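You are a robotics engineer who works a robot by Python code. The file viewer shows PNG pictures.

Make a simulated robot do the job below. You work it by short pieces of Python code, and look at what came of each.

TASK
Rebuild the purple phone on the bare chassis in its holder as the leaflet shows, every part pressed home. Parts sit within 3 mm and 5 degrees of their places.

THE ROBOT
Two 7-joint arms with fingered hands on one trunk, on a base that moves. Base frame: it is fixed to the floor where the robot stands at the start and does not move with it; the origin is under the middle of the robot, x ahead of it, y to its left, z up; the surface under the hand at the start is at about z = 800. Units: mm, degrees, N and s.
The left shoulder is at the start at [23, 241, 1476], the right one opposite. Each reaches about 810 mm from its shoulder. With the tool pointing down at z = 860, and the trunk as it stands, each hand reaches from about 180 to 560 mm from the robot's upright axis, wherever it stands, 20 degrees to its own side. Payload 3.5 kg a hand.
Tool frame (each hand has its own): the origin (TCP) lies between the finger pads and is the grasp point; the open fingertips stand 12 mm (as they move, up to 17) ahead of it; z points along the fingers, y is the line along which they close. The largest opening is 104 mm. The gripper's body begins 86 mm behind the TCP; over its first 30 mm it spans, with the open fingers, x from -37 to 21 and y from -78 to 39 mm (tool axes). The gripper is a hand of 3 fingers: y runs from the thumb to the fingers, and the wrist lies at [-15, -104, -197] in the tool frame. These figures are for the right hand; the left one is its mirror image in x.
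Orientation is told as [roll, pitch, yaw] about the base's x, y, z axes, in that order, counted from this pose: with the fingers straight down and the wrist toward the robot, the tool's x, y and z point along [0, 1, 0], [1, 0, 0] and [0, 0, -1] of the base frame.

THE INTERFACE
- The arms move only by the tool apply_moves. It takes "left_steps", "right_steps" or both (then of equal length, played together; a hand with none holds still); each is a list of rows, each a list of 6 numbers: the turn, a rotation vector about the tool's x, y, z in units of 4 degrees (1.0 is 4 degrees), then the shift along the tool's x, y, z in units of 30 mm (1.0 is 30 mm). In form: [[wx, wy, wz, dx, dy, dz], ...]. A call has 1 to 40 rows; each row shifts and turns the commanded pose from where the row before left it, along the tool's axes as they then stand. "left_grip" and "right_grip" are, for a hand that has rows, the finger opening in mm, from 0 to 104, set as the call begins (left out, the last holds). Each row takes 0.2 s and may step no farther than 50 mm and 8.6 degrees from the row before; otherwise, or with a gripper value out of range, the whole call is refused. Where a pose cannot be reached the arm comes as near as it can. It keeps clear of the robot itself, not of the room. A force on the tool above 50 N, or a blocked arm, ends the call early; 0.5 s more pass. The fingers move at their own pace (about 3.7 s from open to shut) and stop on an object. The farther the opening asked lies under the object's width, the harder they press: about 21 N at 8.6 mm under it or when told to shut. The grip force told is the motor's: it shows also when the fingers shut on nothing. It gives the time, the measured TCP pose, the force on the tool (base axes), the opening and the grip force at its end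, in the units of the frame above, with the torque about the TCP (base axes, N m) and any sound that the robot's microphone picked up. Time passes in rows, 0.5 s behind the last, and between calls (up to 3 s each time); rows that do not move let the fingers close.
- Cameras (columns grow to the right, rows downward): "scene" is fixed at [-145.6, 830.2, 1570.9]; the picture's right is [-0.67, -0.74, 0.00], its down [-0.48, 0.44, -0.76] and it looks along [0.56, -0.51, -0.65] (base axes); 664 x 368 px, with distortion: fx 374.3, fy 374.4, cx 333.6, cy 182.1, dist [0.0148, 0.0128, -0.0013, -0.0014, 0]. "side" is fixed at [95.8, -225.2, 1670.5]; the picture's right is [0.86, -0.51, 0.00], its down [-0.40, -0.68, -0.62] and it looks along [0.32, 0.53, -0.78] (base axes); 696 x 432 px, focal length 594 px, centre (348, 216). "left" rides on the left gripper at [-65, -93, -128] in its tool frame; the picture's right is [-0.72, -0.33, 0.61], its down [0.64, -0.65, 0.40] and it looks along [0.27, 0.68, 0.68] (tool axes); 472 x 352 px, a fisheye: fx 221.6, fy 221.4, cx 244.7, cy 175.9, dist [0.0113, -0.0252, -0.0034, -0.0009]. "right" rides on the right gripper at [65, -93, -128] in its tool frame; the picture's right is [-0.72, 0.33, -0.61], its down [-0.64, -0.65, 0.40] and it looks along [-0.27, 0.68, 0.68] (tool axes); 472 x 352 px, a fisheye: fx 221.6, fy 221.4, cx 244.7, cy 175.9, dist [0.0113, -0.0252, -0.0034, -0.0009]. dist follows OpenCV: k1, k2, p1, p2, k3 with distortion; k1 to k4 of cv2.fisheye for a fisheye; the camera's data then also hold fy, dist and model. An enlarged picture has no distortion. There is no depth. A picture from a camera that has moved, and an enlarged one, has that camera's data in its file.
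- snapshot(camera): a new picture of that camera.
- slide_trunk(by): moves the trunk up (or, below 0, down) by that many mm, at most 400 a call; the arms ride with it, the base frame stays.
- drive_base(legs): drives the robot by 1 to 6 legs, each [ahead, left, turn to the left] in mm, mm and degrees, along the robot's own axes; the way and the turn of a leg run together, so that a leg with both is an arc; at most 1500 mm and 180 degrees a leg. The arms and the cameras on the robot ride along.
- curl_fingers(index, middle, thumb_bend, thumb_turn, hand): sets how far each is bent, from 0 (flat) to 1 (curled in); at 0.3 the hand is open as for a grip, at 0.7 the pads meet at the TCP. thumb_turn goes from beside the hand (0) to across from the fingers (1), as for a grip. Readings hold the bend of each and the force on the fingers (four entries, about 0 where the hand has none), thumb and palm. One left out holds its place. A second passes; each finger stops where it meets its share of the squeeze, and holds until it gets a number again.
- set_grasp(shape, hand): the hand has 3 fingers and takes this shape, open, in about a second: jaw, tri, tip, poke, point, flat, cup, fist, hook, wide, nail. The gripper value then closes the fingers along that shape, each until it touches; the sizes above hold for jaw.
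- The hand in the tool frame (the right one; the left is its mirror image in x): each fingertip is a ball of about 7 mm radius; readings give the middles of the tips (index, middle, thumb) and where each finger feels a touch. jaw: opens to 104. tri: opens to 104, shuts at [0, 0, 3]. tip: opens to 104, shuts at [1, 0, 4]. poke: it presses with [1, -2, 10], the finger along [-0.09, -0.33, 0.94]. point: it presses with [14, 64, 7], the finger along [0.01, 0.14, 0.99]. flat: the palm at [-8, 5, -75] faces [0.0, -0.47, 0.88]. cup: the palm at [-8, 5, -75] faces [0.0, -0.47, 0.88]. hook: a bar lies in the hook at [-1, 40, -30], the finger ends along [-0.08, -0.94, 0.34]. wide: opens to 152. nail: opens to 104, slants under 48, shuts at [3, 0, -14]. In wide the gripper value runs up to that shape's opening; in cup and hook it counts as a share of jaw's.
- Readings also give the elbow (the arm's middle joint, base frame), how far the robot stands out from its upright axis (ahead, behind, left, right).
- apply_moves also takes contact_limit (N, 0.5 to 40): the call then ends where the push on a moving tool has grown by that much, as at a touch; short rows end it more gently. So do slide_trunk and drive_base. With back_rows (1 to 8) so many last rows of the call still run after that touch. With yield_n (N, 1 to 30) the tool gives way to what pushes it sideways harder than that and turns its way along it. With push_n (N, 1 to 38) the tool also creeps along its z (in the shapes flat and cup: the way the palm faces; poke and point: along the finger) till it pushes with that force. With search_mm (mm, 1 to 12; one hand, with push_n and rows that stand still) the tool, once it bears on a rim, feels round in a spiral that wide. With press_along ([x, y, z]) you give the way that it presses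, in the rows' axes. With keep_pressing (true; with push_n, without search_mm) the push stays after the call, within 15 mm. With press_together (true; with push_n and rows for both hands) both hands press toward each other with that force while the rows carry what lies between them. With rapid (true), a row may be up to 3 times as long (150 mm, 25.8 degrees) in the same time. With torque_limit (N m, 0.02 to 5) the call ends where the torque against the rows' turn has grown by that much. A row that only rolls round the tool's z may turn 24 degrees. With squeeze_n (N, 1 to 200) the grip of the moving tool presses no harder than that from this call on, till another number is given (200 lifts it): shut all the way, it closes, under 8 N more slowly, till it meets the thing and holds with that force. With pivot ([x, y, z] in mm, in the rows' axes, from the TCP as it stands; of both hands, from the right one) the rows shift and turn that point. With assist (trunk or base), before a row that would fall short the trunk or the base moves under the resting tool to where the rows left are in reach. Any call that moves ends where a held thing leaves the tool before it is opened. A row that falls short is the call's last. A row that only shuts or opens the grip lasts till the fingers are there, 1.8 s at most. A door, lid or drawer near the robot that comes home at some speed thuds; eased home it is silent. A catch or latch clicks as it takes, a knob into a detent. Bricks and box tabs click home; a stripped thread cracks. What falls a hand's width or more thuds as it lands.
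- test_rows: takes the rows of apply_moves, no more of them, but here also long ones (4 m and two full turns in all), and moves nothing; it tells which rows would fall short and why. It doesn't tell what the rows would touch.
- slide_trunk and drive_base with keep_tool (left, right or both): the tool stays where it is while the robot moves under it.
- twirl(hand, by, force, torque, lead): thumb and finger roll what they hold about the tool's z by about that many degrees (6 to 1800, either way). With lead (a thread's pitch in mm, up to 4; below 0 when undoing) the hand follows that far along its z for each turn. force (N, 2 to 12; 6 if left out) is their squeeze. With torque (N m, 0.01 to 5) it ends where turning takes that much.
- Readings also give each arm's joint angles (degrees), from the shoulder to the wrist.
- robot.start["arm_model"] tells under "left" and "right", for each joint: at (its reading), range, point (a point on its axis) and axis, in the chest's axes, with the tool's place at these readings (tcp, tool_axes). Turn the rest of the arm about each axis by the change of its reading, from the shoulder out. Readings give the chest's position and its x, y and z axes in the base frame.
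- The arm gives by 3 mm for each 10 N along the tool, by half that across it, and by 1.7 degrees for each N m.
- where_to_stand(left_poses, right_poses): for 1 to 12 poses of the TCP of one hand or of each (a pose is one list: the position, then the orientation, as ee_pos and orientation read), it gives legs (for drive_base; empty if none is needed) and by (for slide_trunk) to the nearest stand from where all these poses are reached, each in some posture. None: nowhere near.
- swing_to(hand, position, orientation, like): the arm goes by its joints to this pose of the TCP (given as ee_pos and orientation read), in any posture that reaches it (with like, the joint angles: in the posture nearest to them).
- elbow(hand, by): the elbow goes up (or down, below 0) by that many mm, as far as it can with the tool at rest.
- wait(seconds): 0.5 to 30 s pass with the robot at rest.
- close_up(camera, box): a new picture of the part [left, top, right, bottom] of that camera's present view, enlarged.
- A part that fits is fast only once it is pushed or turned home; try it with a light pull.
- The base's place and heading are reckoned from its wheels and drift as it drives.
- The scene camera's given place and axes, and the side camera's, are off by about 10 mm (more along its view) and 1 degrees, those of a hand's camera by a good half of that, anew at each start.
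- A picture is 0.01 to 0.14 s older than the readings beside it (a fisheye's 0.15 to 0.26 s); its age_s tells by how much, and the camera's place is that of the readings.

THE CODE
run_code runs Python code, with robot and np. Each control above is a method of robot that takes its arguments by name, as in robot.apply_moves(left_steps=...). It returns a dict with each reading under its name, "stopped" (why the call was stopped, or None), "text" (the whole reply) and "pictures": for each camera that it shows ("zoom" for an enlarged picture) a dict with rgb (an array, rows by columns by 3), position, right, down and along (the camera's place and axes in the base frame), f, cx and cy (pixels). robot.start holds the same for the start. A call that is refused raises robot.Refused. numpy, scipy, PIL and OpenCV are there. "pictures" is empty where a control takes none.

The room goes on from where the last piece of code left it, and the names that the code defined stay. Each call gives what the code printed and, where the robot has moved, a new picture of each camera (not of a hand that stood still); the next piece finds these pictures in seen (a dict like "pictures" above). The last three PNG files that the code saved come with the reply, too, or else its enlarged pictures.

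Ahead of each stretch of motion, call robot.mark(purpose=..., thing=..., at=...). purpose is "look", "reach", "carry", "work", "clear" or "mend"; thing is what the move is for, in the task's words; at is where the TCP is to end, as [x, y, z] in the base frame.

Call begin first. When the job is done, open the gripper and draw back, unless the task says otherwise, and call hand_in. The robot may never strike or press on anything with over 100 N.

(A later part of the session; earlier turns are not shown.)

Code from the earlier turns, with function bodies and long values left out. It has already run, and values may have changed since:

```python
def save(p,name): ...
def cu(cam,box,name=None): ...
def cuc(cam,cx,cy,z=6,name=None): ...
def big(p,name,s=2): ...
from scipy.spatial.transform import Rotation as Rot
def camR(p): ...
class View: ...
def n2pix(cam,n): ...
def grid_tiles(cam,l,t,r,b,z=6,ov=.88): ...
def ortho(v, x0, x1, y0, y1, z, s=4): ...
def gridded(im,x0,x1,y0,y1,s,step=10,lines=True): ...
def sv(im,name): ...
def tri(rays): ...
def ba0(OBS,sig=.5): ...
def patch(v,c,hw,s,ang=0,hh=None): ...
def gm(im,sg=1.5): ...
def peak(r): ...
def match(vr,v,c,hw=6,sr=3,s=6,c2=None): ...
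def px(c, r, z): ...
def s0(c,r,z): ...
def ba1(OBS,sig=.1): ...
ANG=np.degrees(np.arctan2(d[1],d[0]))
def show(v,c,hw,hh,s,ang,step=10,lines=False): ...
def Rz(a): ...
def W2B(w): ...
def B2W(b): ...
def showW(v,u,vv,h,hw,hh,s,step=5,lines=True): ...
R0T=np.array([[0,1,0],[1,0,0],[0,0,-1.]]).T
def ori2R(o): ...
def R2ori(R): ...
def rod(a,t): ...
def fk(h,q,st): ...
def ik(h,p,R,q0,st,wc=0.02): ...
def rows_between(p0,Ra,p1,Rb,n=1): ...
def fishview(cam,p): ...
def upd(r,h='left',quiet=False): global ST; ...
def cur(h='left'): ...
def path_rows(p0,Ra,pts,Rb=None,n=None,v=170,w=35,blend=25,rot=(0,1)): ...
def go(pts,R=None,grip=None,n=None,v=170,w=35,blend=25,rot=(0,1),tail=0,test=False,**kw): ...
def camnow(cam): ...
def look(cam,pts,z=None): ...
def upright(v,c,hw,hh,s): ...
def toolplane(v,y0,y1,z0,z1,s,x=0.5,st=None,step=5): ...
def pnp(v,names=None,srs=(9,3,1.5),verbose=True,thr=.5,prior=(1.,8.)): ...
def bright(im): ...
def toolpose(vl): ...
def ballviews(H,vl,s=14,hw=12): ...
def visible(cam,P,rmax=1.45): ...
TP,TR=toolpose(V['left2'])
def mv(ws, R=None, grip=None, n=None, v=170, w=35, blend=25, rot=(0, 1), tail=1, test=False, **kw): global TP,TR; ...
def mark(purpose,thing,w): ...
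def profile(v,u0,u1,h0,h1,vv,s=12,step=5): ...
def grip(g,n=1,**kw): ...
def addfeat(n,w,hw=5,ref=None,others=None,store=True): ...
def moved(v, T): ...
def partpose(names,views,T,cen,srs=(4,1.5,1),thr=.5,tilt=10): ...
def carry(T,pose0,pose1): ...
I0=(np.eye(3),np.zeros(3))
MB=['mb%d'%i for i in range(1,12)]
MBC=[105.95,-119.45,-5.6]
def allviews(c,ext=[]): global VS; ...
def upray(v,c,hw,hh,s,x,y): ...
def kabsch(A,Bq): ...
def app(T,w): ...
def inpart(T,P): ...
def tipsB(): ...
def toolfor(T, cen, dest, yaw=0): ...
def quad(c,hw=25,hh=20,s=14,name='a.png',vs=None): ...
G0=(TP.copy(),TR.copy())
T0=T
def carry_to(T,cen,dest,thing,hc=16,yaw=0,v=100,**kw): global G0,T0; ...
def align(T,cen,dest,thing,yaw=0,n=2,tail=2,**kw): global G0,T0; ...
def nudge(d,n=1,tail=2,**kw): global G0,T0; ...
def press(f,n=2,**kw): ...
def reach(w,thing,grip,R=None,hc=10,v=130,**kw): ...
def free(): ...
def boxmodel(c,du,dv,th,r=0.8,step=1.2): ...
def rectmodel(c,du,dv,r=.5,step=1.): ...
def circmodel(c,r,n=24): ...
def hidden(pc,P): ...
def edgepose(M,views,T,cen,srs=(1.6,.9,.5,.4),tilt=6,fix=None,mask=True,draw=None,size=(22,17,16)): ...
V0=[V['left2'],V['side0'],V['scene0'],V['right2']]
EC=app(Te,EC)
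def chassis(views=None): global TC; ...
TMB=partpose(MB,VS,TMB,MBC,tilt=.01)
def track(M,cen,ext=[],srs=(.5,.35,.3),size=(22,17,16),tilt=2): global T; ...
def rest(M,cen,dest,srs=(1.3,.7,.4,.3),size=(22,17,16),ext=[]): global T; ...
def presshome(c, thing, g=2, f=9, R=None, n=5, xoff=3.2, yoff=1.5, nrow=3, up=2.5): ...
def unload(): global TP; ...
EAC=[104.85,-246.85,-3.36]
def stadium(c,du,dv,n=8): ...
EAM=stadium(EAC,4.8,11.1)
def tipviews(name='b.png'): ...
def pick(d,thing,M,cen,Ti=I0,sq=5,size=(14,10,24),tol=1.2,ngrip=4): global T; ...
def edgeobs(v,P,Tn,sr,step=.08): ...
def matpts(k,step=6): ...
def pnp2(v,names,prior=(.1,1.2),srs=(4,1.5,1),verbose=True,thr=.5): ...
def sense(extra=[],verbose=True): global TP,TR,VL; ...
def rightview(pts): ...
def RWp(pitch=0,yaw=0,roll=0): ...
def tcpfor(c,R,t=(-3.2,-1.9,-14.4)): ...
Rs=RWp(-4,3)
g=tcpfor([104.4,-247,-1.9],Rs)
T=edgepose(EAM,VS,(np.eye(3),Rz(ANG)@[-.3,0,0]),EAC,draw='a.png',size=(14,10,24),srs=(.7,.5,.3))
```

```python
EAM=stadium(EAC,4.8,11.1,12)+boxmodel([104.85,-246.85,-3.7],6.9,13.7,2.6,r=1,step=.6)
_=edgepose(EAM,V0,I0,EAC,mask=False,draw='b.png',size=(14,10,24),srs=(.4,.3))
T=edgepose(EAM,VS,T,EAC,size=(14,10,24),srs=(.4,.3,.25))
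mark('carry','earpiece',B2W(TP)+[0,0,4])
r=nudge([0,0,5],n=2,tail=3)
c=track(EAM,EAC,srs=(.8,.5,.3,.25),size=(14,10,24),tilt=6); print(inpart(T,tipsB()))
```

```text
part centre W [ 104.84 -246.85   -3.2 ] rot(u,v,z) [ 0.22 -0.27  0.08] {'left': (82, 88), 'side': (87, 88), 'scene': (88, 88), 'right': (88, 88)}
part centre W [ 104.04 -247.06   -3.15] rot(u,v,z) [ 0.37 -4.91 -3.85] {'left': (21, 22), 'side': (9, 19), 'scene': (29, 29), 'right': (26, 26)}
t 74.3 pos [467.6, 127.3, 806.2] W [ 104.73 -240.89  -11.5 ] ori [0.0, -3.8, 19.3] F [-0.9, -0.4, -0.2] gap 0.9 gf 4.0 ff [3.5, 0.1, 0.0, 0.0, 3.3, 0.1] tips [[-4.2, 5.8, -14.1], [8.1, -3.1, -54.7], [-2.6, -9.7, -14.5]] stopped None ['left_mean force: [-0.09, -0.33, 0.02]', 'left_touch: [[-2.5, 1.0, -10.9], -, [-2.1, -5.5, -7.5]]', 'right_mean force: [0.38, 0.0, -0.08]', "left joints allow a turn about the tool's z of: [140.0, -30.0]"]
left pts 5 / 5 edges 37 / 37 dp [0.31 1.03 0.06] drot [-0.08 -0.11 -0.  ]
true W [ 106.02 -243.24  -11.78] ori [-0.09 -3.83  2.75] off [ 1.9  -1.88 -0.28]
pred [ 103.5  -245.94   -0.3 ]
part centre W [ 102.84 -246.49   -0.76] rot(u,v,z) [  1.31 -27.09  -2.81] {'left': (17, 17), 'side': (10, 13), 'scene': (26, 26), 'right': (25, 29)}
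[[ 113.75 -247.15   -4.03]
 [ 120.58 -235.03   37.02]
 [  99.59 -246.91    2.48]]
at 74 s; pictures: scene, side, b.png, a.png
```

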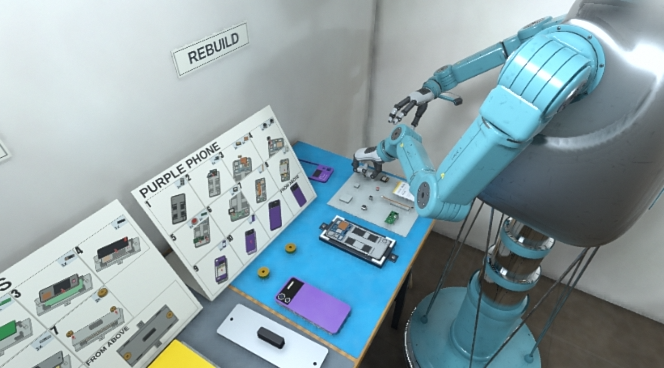

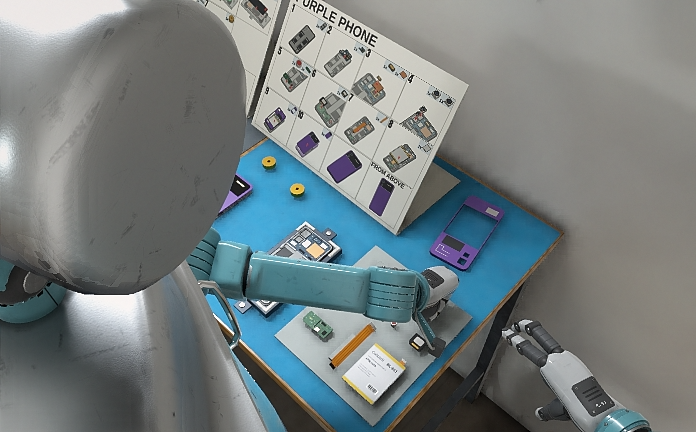

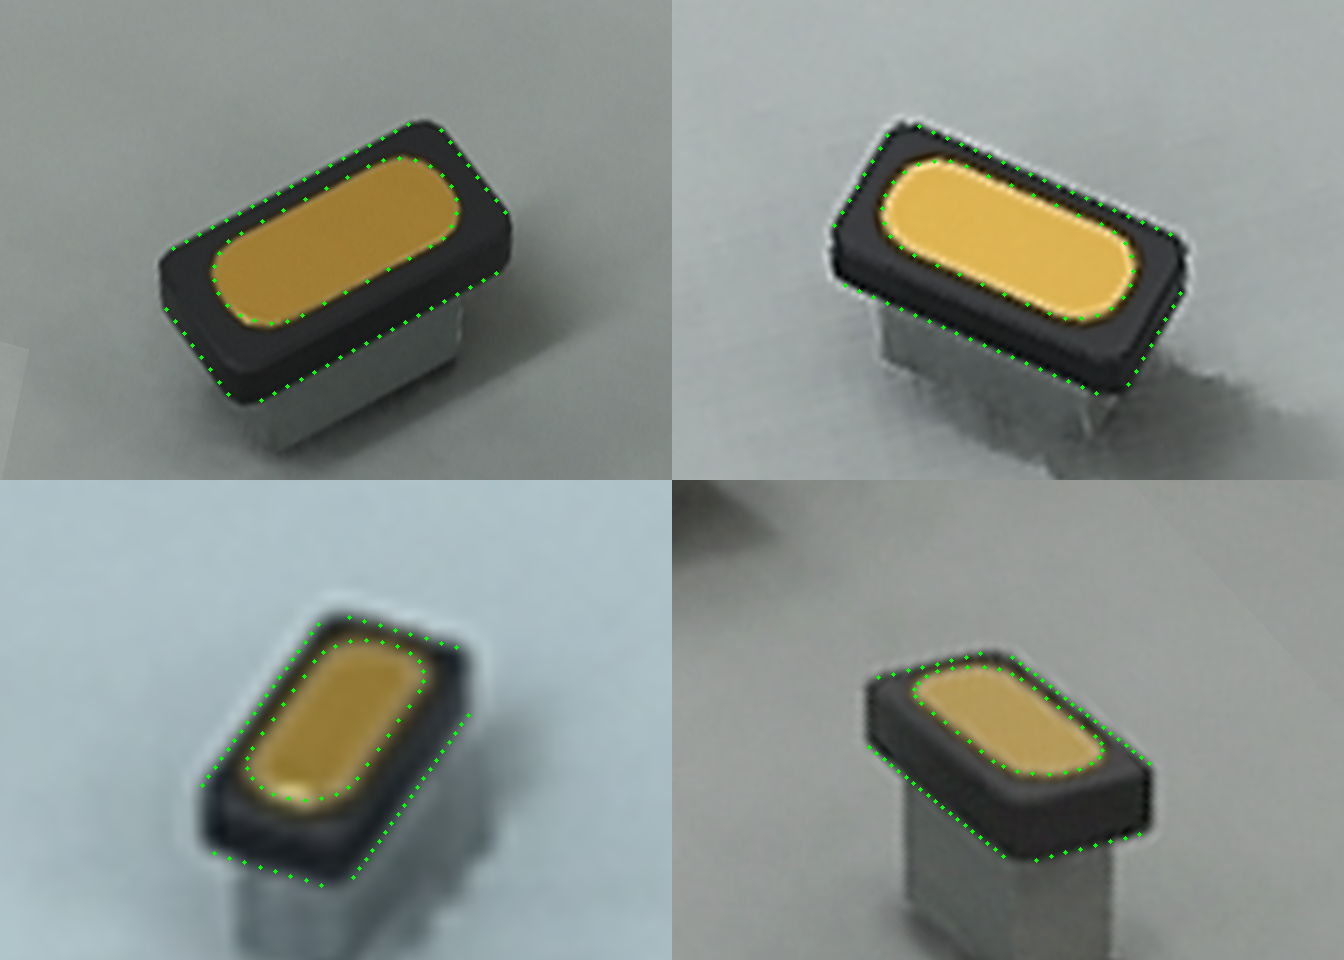

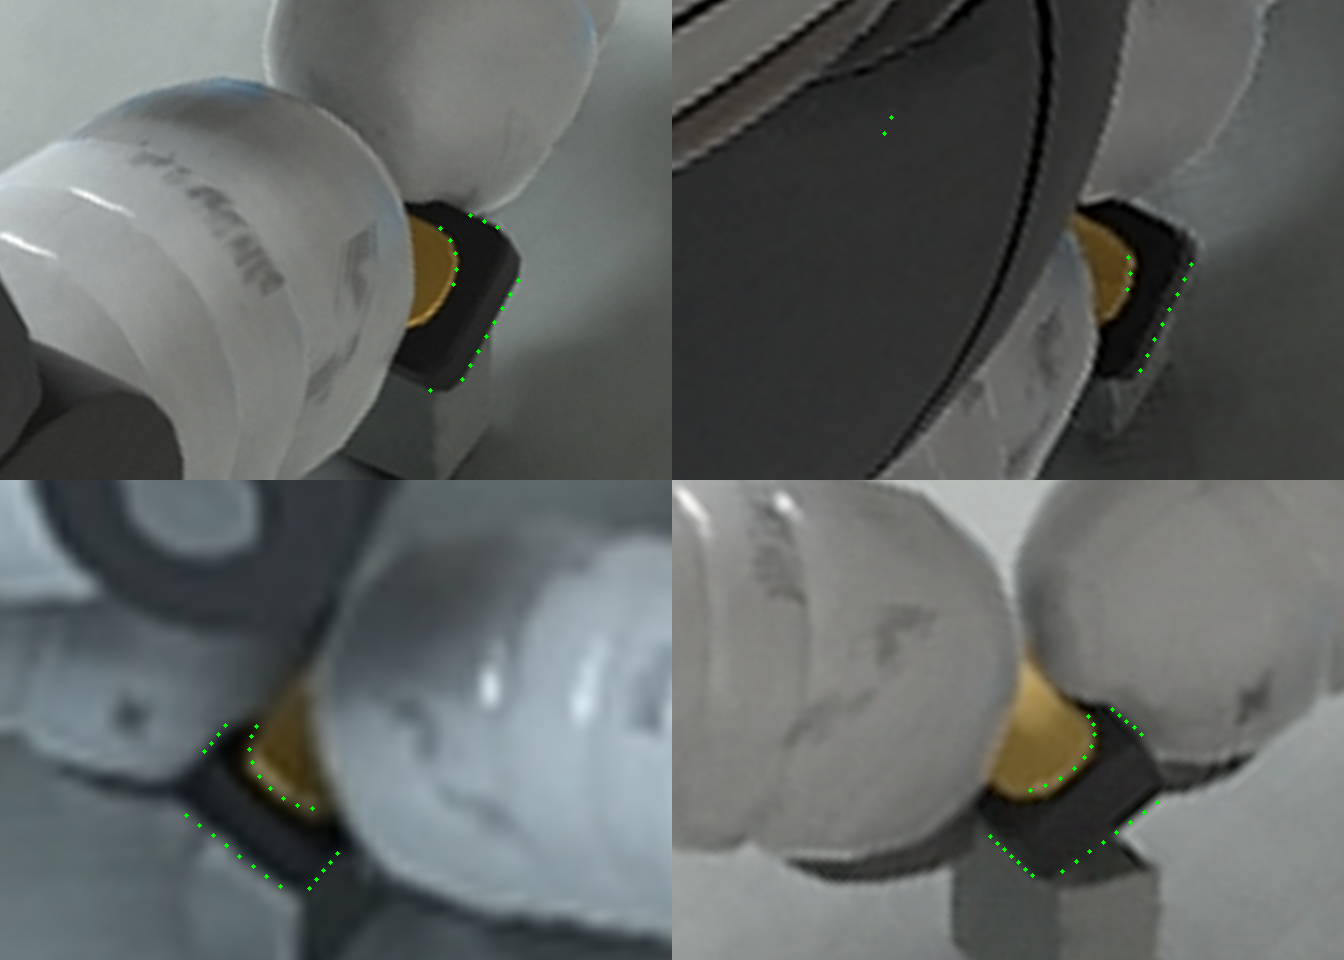

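```python
mark('mend','earpiece',B2W(TP)+[1.2,0,-5])
w=B2W(TP)
mv([w+[1.3,-.3,-.5],w+[1.3,-.3,-5.0]],n=3,blend=1,tail=2)
allviews(EAC); T=edgepose(EAM,VS,I0,EAC,draw='a.png',size=(14,10,24),srs=(.8,.5,.3)); print(inpart(T,tipsB()))
```

```text
t 75.6 pos [469.0, 127.3, 803.4] W [ 106.07 -241.29  -14.3 ] ori [-0.1, -3.9, 19.1] F [-4.0, 1.1, 6.8] gap 2.2 gf 4.1 ff [3.8, 0.1, 0.0, 0.1, 8.7, 0.1] tips [[-4.2, 5.8, -14.1], [8.1, -3.1, -54.7], [-2.6, -10.3, -16.0]] stopped None ['left_mean force: [-3.29, 0.24, 5.76]', 'left_touch: [[-3.3, 1.2, -12.1], -, [-3.1, -5.2, -9.0]]', 'right_mean force: [0.21, 0.29, 0.23]', "left joints allow a turn about the tool's z of: [140.0, -30.0]"]
left pts 5 / 5 edges 35 / 35 dp [-2.14  0.44 -0.34] drot [-0.06 -0.04  0.06]
true W [ 107.31 -244.42  -14.17] ori [-0.25 -4.    2.7 ] off [ 2.08 -2.64  0.13]
part centre W [ 103.83 -247.36   -2.35] rot(u,v,z) [  0.49 -26.66  -3.27] {'left': (18, 20), 'side': (5, 14), 'scene': (30, 32), 'right': (29, 31)}
[[ 113.66 -247.34   -4.79]
 [ 119.97 -235.8    36.51]
 [  99.46 -247.36    3.2 ]]
at 76 s; pictures: scene, side, a.png
```

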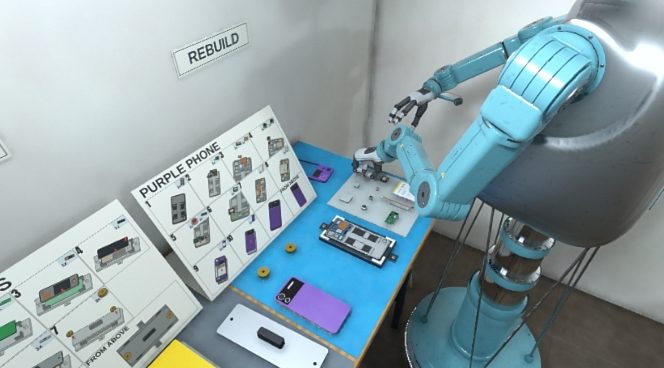

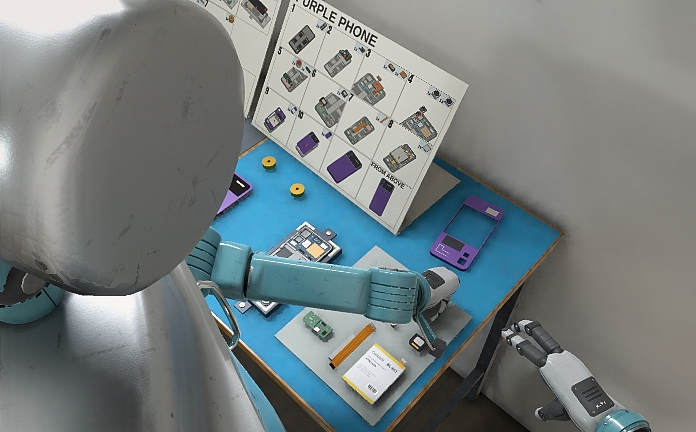

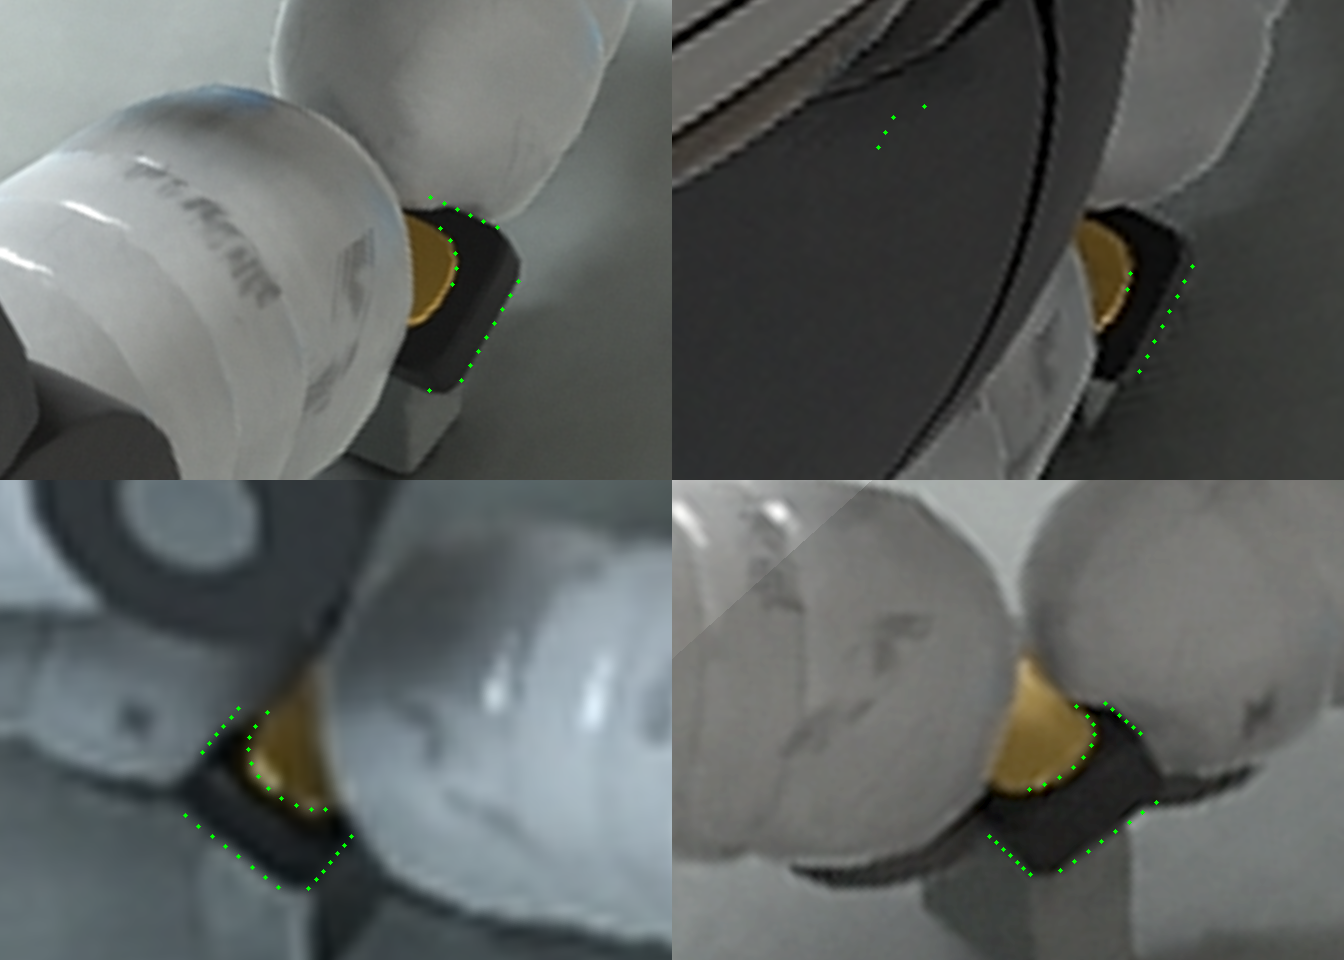

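```python
def toolfor(T,cen,dest,yaw=0,pitch=0):
    Rd=Rz(ANG+yaw)@Rot.from_euler('y',pitch,degrees=True).as_matrix()@Rz(-ANG); td=W2B(dest)-Rd@W2B(cen); dR=Rd@T[0].T
    return dR@(TP-T[1])+td, dR@TR
def carry_to(T,cen,dest,thing,hc=16,yaw=0,pitch=0,v=100,sag=0,**kw):
    global G0,T0,TP
    G0=(TP.copy(),TR.copy()); T0=T
    p1,R1=toolfor(T,cen,dest,yaw,pitch); w=B2W(TP); w1=B2W(p1); c=app(T,cen); TP=TP-[0,0,sag]
    mark('carry',thing,w1)
    return mv([w+[0,0,max(hc-c[2],1)],w1+[0,0,max(hc-dest[2],1)],w1],R1,v=v,blend=12,rot=(.08,.9),tail=2,**kw)
EAL=[104.85-3.45,-246.85,-6.3]
seat=app(TMB,EC); print(seat)
r=carry_to(T,EAL,[seat[0]-3.4,seat[1],6.5],'earpiece',hc=16,pitch=-18,sag=2.6)
c=track(EAM,EAC,ext=[[55,-5,1],[0,0,0]],srs=(.6,.4,.3,.25),size=(14,10,24),tilt=4)
TMB=partpose([n for n in MB if n!='mb3'],VS,TMB,MBC,srs=(2,1),tilt=.01); seat=app(TMB,EC); print(seat,app(T,EAL))
sv(profile(VS[3],30,120,-8,27,-3.5,16),'b.png')
```

```text
[72.08 -3.53  1.64]
t 79.9 pos [366.0, 350.7, 818.3] W [71.29  2.23  0.6 ] ori [0.2, 4.7, 22.4] F [0.1, -0.3, -0.1] gap 1.1 gf 3.6 ff [3.5, 0.0, 0.0, 0.0, 3.5, 0.1] tips [[-4.2, 5.8, -14.1], [8.1, -3.1, -54.7], [-3.0, -10.1, -15.9]] stopped None ['left_mean force: [0.01, 0.24, -0.39]', 'left_touch: [[-2.4, 1.4, -10.2], -, [-2.2, -5.2, -8.2]]', 'right_mean force: [-0.15, 0.08, 0.02]', "left joints allow a turn about the tool's z of: [50.0, -180.0]"]
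left pts 12 / 12 edges 27 / 35 dp [ 0.54  0.28 -0.38] drot [-0.07 -0.1  -0.01]
true W [73.81 -1.6  -0.45] ori [0.16 4.74 5.95] off [ 3.51 -2.95 -1.05]
pred [72.33 -4.63 11.76]
part centre W [72.43 -4.87 10.94] rot(u,v,z) [  1.5  -22.11   0.18] {'left': (17, 17), 'side': (17, 19), 'scene': (27, 30), 'right': (24, 41)}
part centre W [55.34 -0.25  0.32] rot(u,v,z) [ 0.06  0.02 -0.06] {'side': [7, 7], 'scene': [8, 8], 'left': [7, 7], 'right': [4, 4]}
[71.73 -3.49  1.6 ] [70.34 -4.8   6.92]
at 80 s; pictures: scene, left, side, a.png, b.png
```

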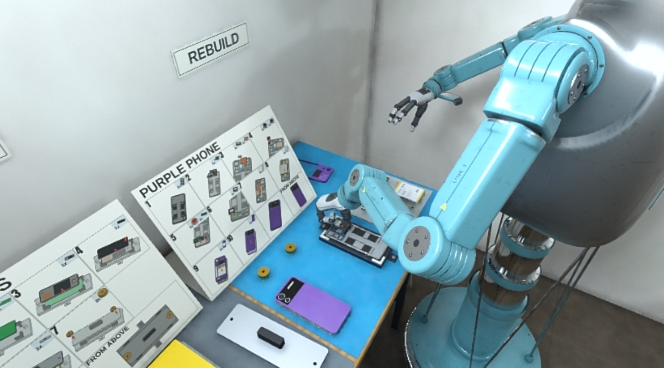

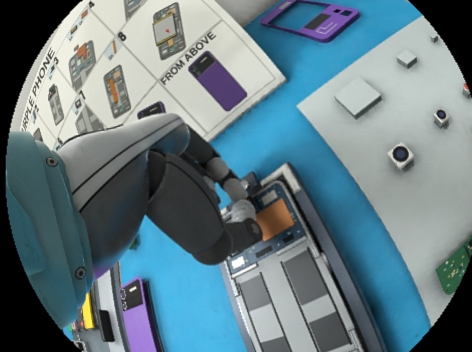

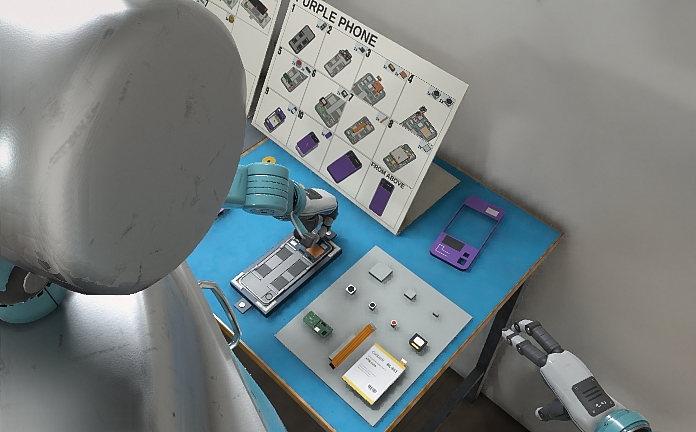

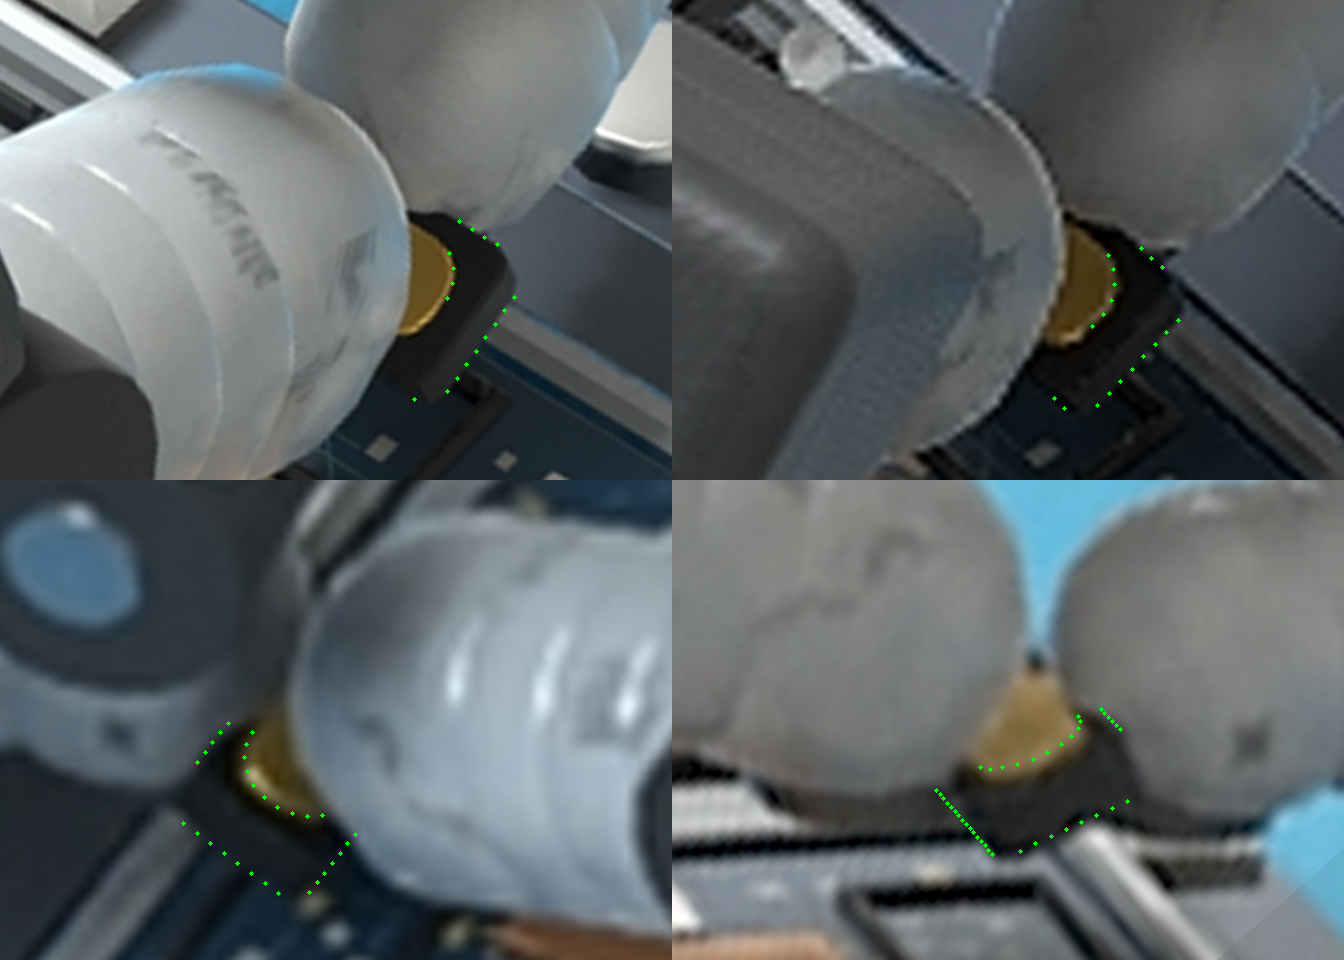

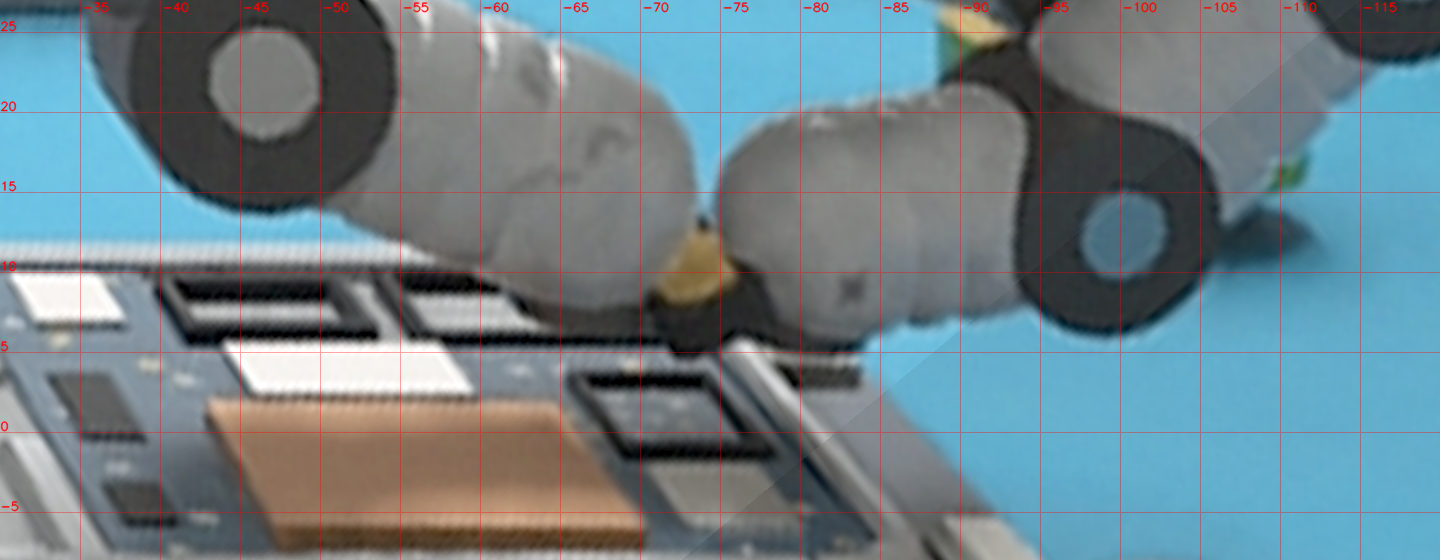

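```python
d=np.array([seat[0]-3.4,seat[1],3.0])-app(T,EAL)
mark('carry','earpiece',B2W(TP)+d)
r=nudge(d,n=2)
c=track(EAM,EAC,srs=(.5,.3,.25),size=(14,10,24),tilt=2); print(app(T,EAL)-[seat[0]-3.4,seat[1],0])
sv(profile(VS[3],30,120,-8,27,-3.5,16),'b.png')
```

```text
t 80.8 pos [364.8, 350.8, 815.6] W [70.17  2.67 -2.1 ] ori [0.2, 4.7, 22.4] F [1.1, -0.1, -0.8] gap 1.1 gf 3.5 ff [3.4, 0.0, 0.1, 0.1, 3.5, 0.0] tips [[-4.2, 5.8, -14.1], [8.1, -3.1, -54.7], [-3.0, -10.1, -15.9]] stopped None ['left_mean force: [-0.22, 0.66, 0.56]', 'left_touch: [[-2.7, 0.5, -10.7], -, [-1.7, -5.2, -7.8]]', 'right_mean force: [-0.08, 0.09, 0.26]', "left joints allow a turn about the tool's z of: [50.0, -180.0]"]
left pts 11 / 11 edges 30 / 35 dp [ 0.32 -0.53 -0.08] drot [ 0.02  0.09 -0.03]
true W [71.44 -0.52 -4.08] ori [0.21 4.71 5.99] off [ 2.13 -2.69 -1.98]
pred [70.06 -3.8   7.31]
part centre W [70.1  -3.78  7.2 ] rot(u,v,z) [  3.21 -22.36  -0.09] {'left': (15, 16), 'side': (15, 17), 'scene': (27, 30), 'right': (36, 41)}
[-0.31 -0.13  3.17]
at 81 s; pictures: scene, left, side, a.png, b.png
```

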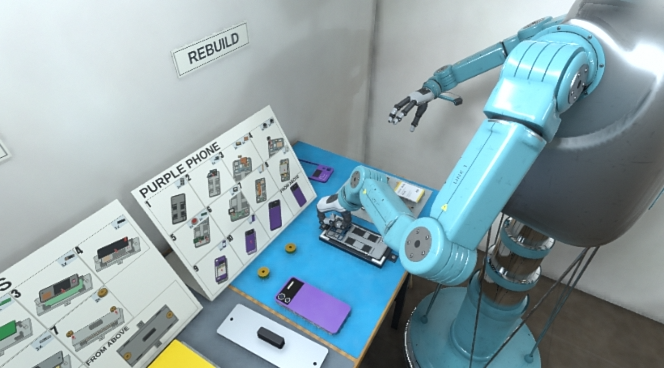

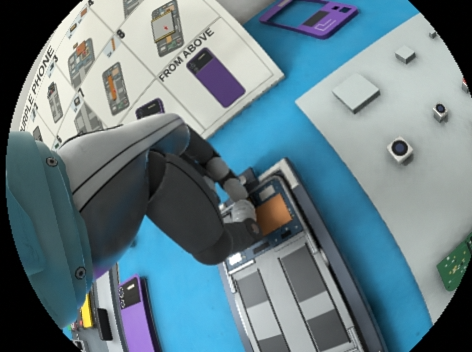

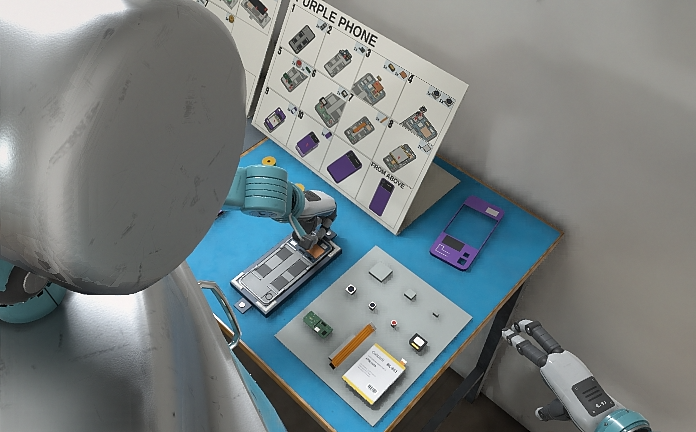

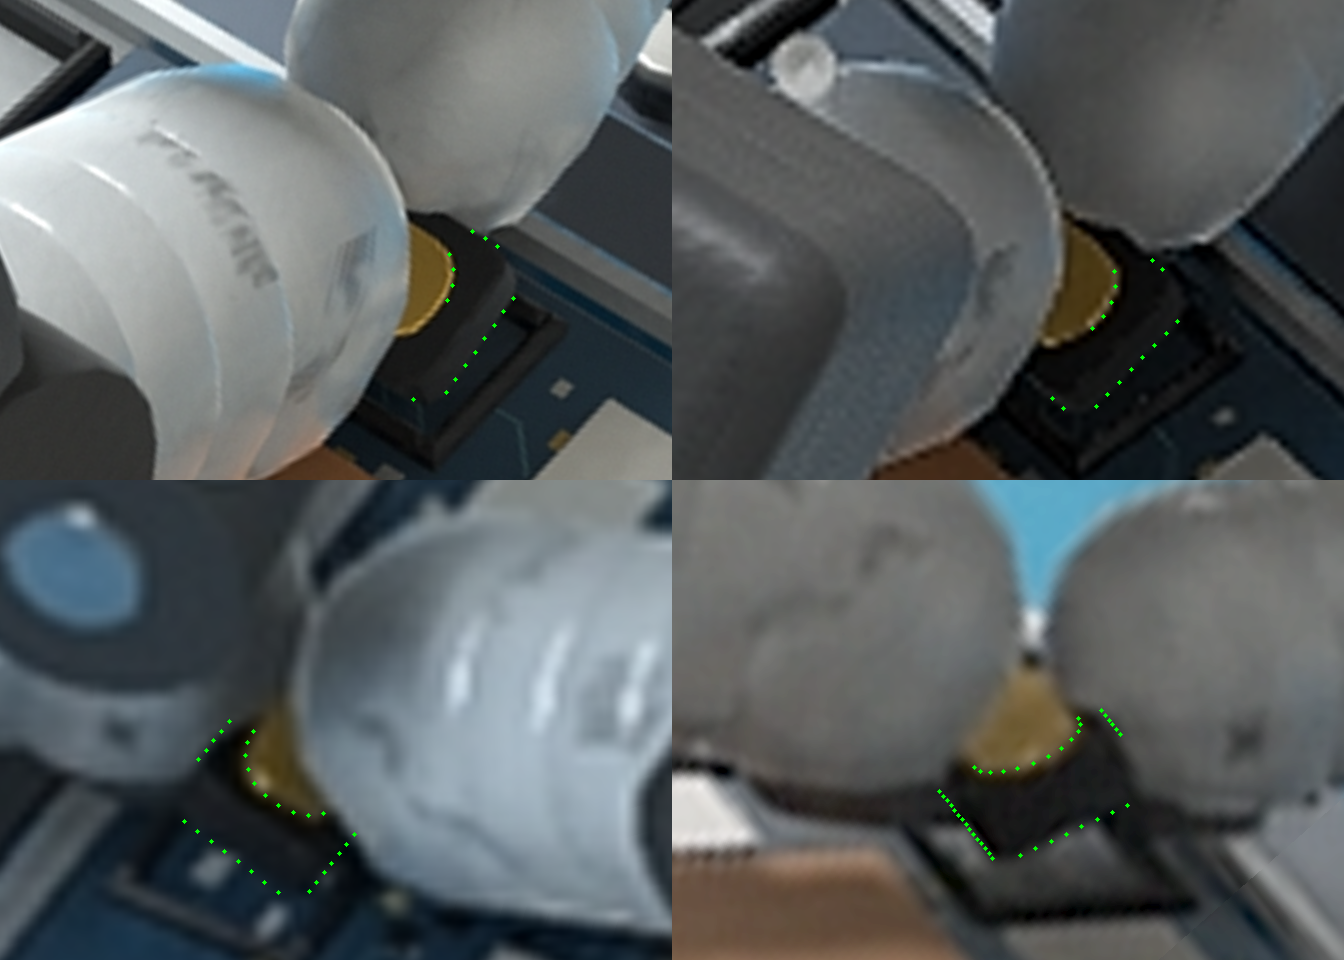

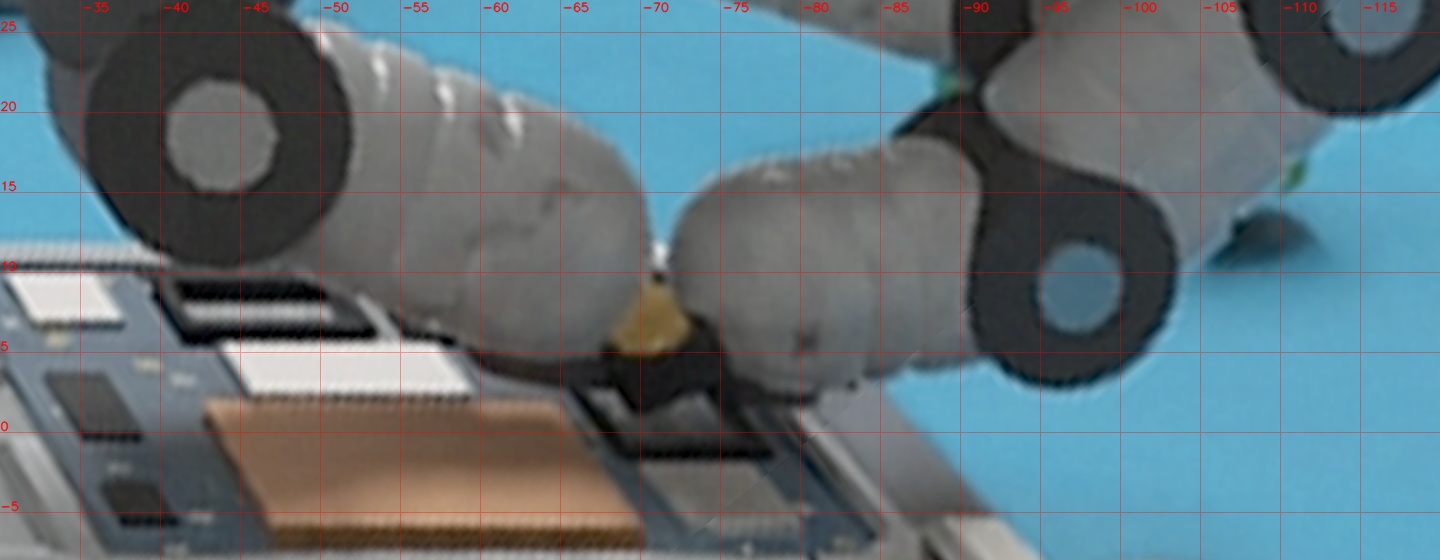

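```python
mark('clear','earpiece',B2W(TP))
r=nudge([0,0,-.6],tail=3,grip=9)
EAG=stadium(EAC,4.8,11.1,12)
rest(EAG,EAC,[seat[0],seat[1],4.7],size=(14,10,24),srs=(.7,.5,.3))
```

```text
t 82.5 pos [365.0, 351.0, 813.5] W [70.41  2.81 -4.2 ] ori [0.2, 4.7, 22.4] F [0.0, -0.7, -0.4] gap 9.4 gf 0.1 ff [0.1, 0.1, 0.0, 0.0, 0.1, 0.0] tips [[-2.3, 12.4, -13.7], [9.2, -3.4, -47.7], [-3.7, -12.8, -15.1]] stopped None ['left_mean force: [-0.15, -0.09, -0.23]', 'right_mean force: [-0.08, 0.11, 0.11]', "left joints allow a turn about the tool's z of: [50.0, -180.0]"]
left pts 9 / 10 edges 26 / 35 dp [0.83 0.7  0.13] drot [-0.05 -0.04  0.05]
true W [71.52 -0.65 -4.89] ori [0.2  4.73 5.98] off [ 2.05 -3.   -0.69]
part centre W [71.45 -3.44  4.73] rot(u,v,z) [ 0.92 -1.32 12.37] {'left': (11, 11), 'side': (17, 18), 'scene': (27, 27), 'right': (29, 29)}
from seat [-0.28  0.04  0.03]
at 83 s; pictures: scene, left, side, a.png
```

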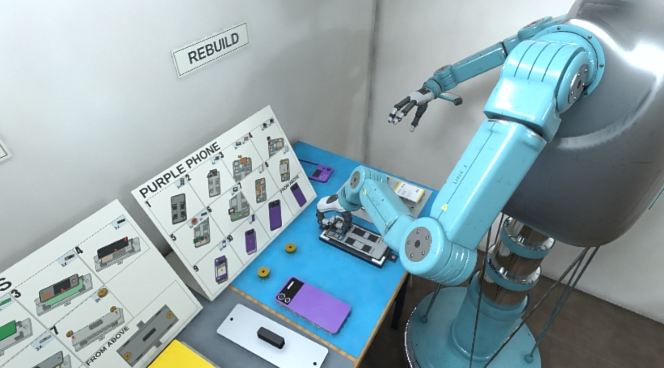

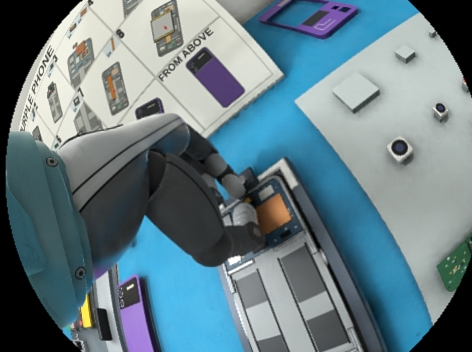

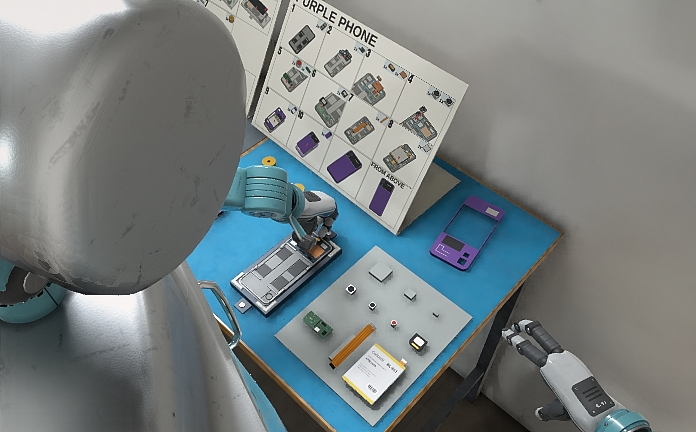

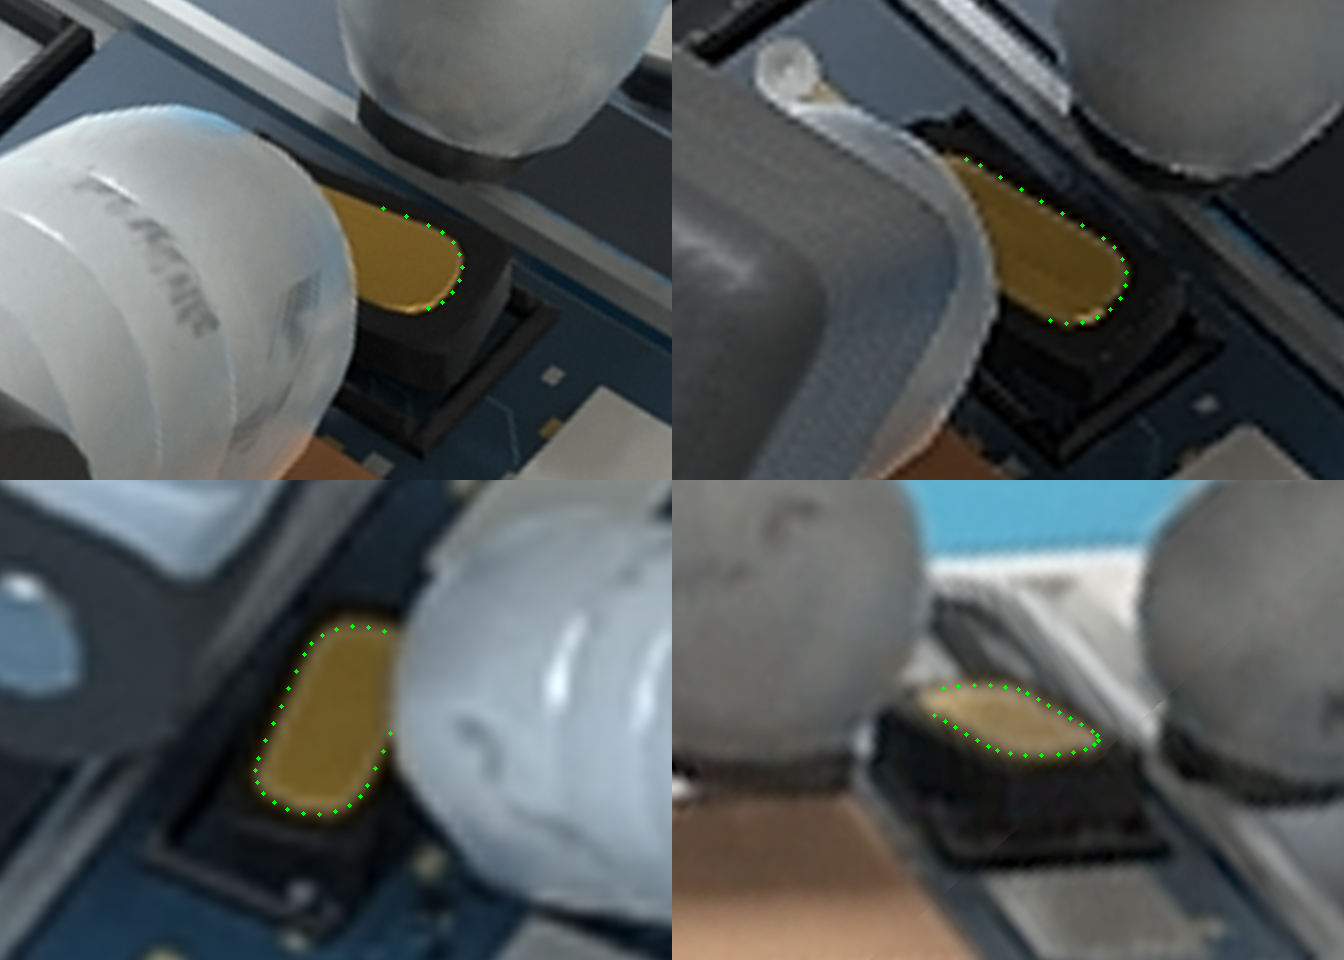

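```python
mark('work','earpiece',B2W(TP))
r=nudge([0.6,0,-.5],tail=3,grip=0,squeeze_n=2)
rest(EAG,EAC,[seat[0],seat[1],4.6],size=(14,10,24),srs=(.7,.5,.3))
```

```text
t 83.9 pos [364.7, 351.0, 813.0] W [70.13  2.89 -4.7 ] ori [0.2, 4.7, 22.4] F [0.4, 0.2, 2.1] gap 2.7 gf 2.2 ff [2.9, 0.0, 0.1, 0.0, 1.7, 0.0] tips [[-4.2, 7.9, -14.1], [8.9, -3.7, -51.3], [-1.9, -10.9, -15.2]] stopped None ['left_mean force: [0.29, 0.38, 0.78]', 'left_touch: [[-2.0, 2.9, -8.4], -, [2.0, -6.2, -8.1]]', 'right_mean force: [0.01, 0.09, -0.02]', "left joints allow a turn about the tool's z of: [50.0, -180.0]"]
left pts 10 / 10 edges 27 / 35 dp [ 0.26 -1.15 -0.12] drot [-0.04  0.03 -0.02]
true W [72.59 -0.77 -5.16] ori [0.17 4.72 5.98] off [ 3.41 -2.81 -0.46]
part centre W [70.75 -3.68  4.85] rot(u,v,z) [-0.21 -0.78  0.9 ] {'left': (8, 8), 'side': (7, 10), 'scene': (13, 13), 'right': (21, 21)}
from seat [-0.98 -0.19  0.25]
at 84 s; pictures: scene, left, side, a.png
```

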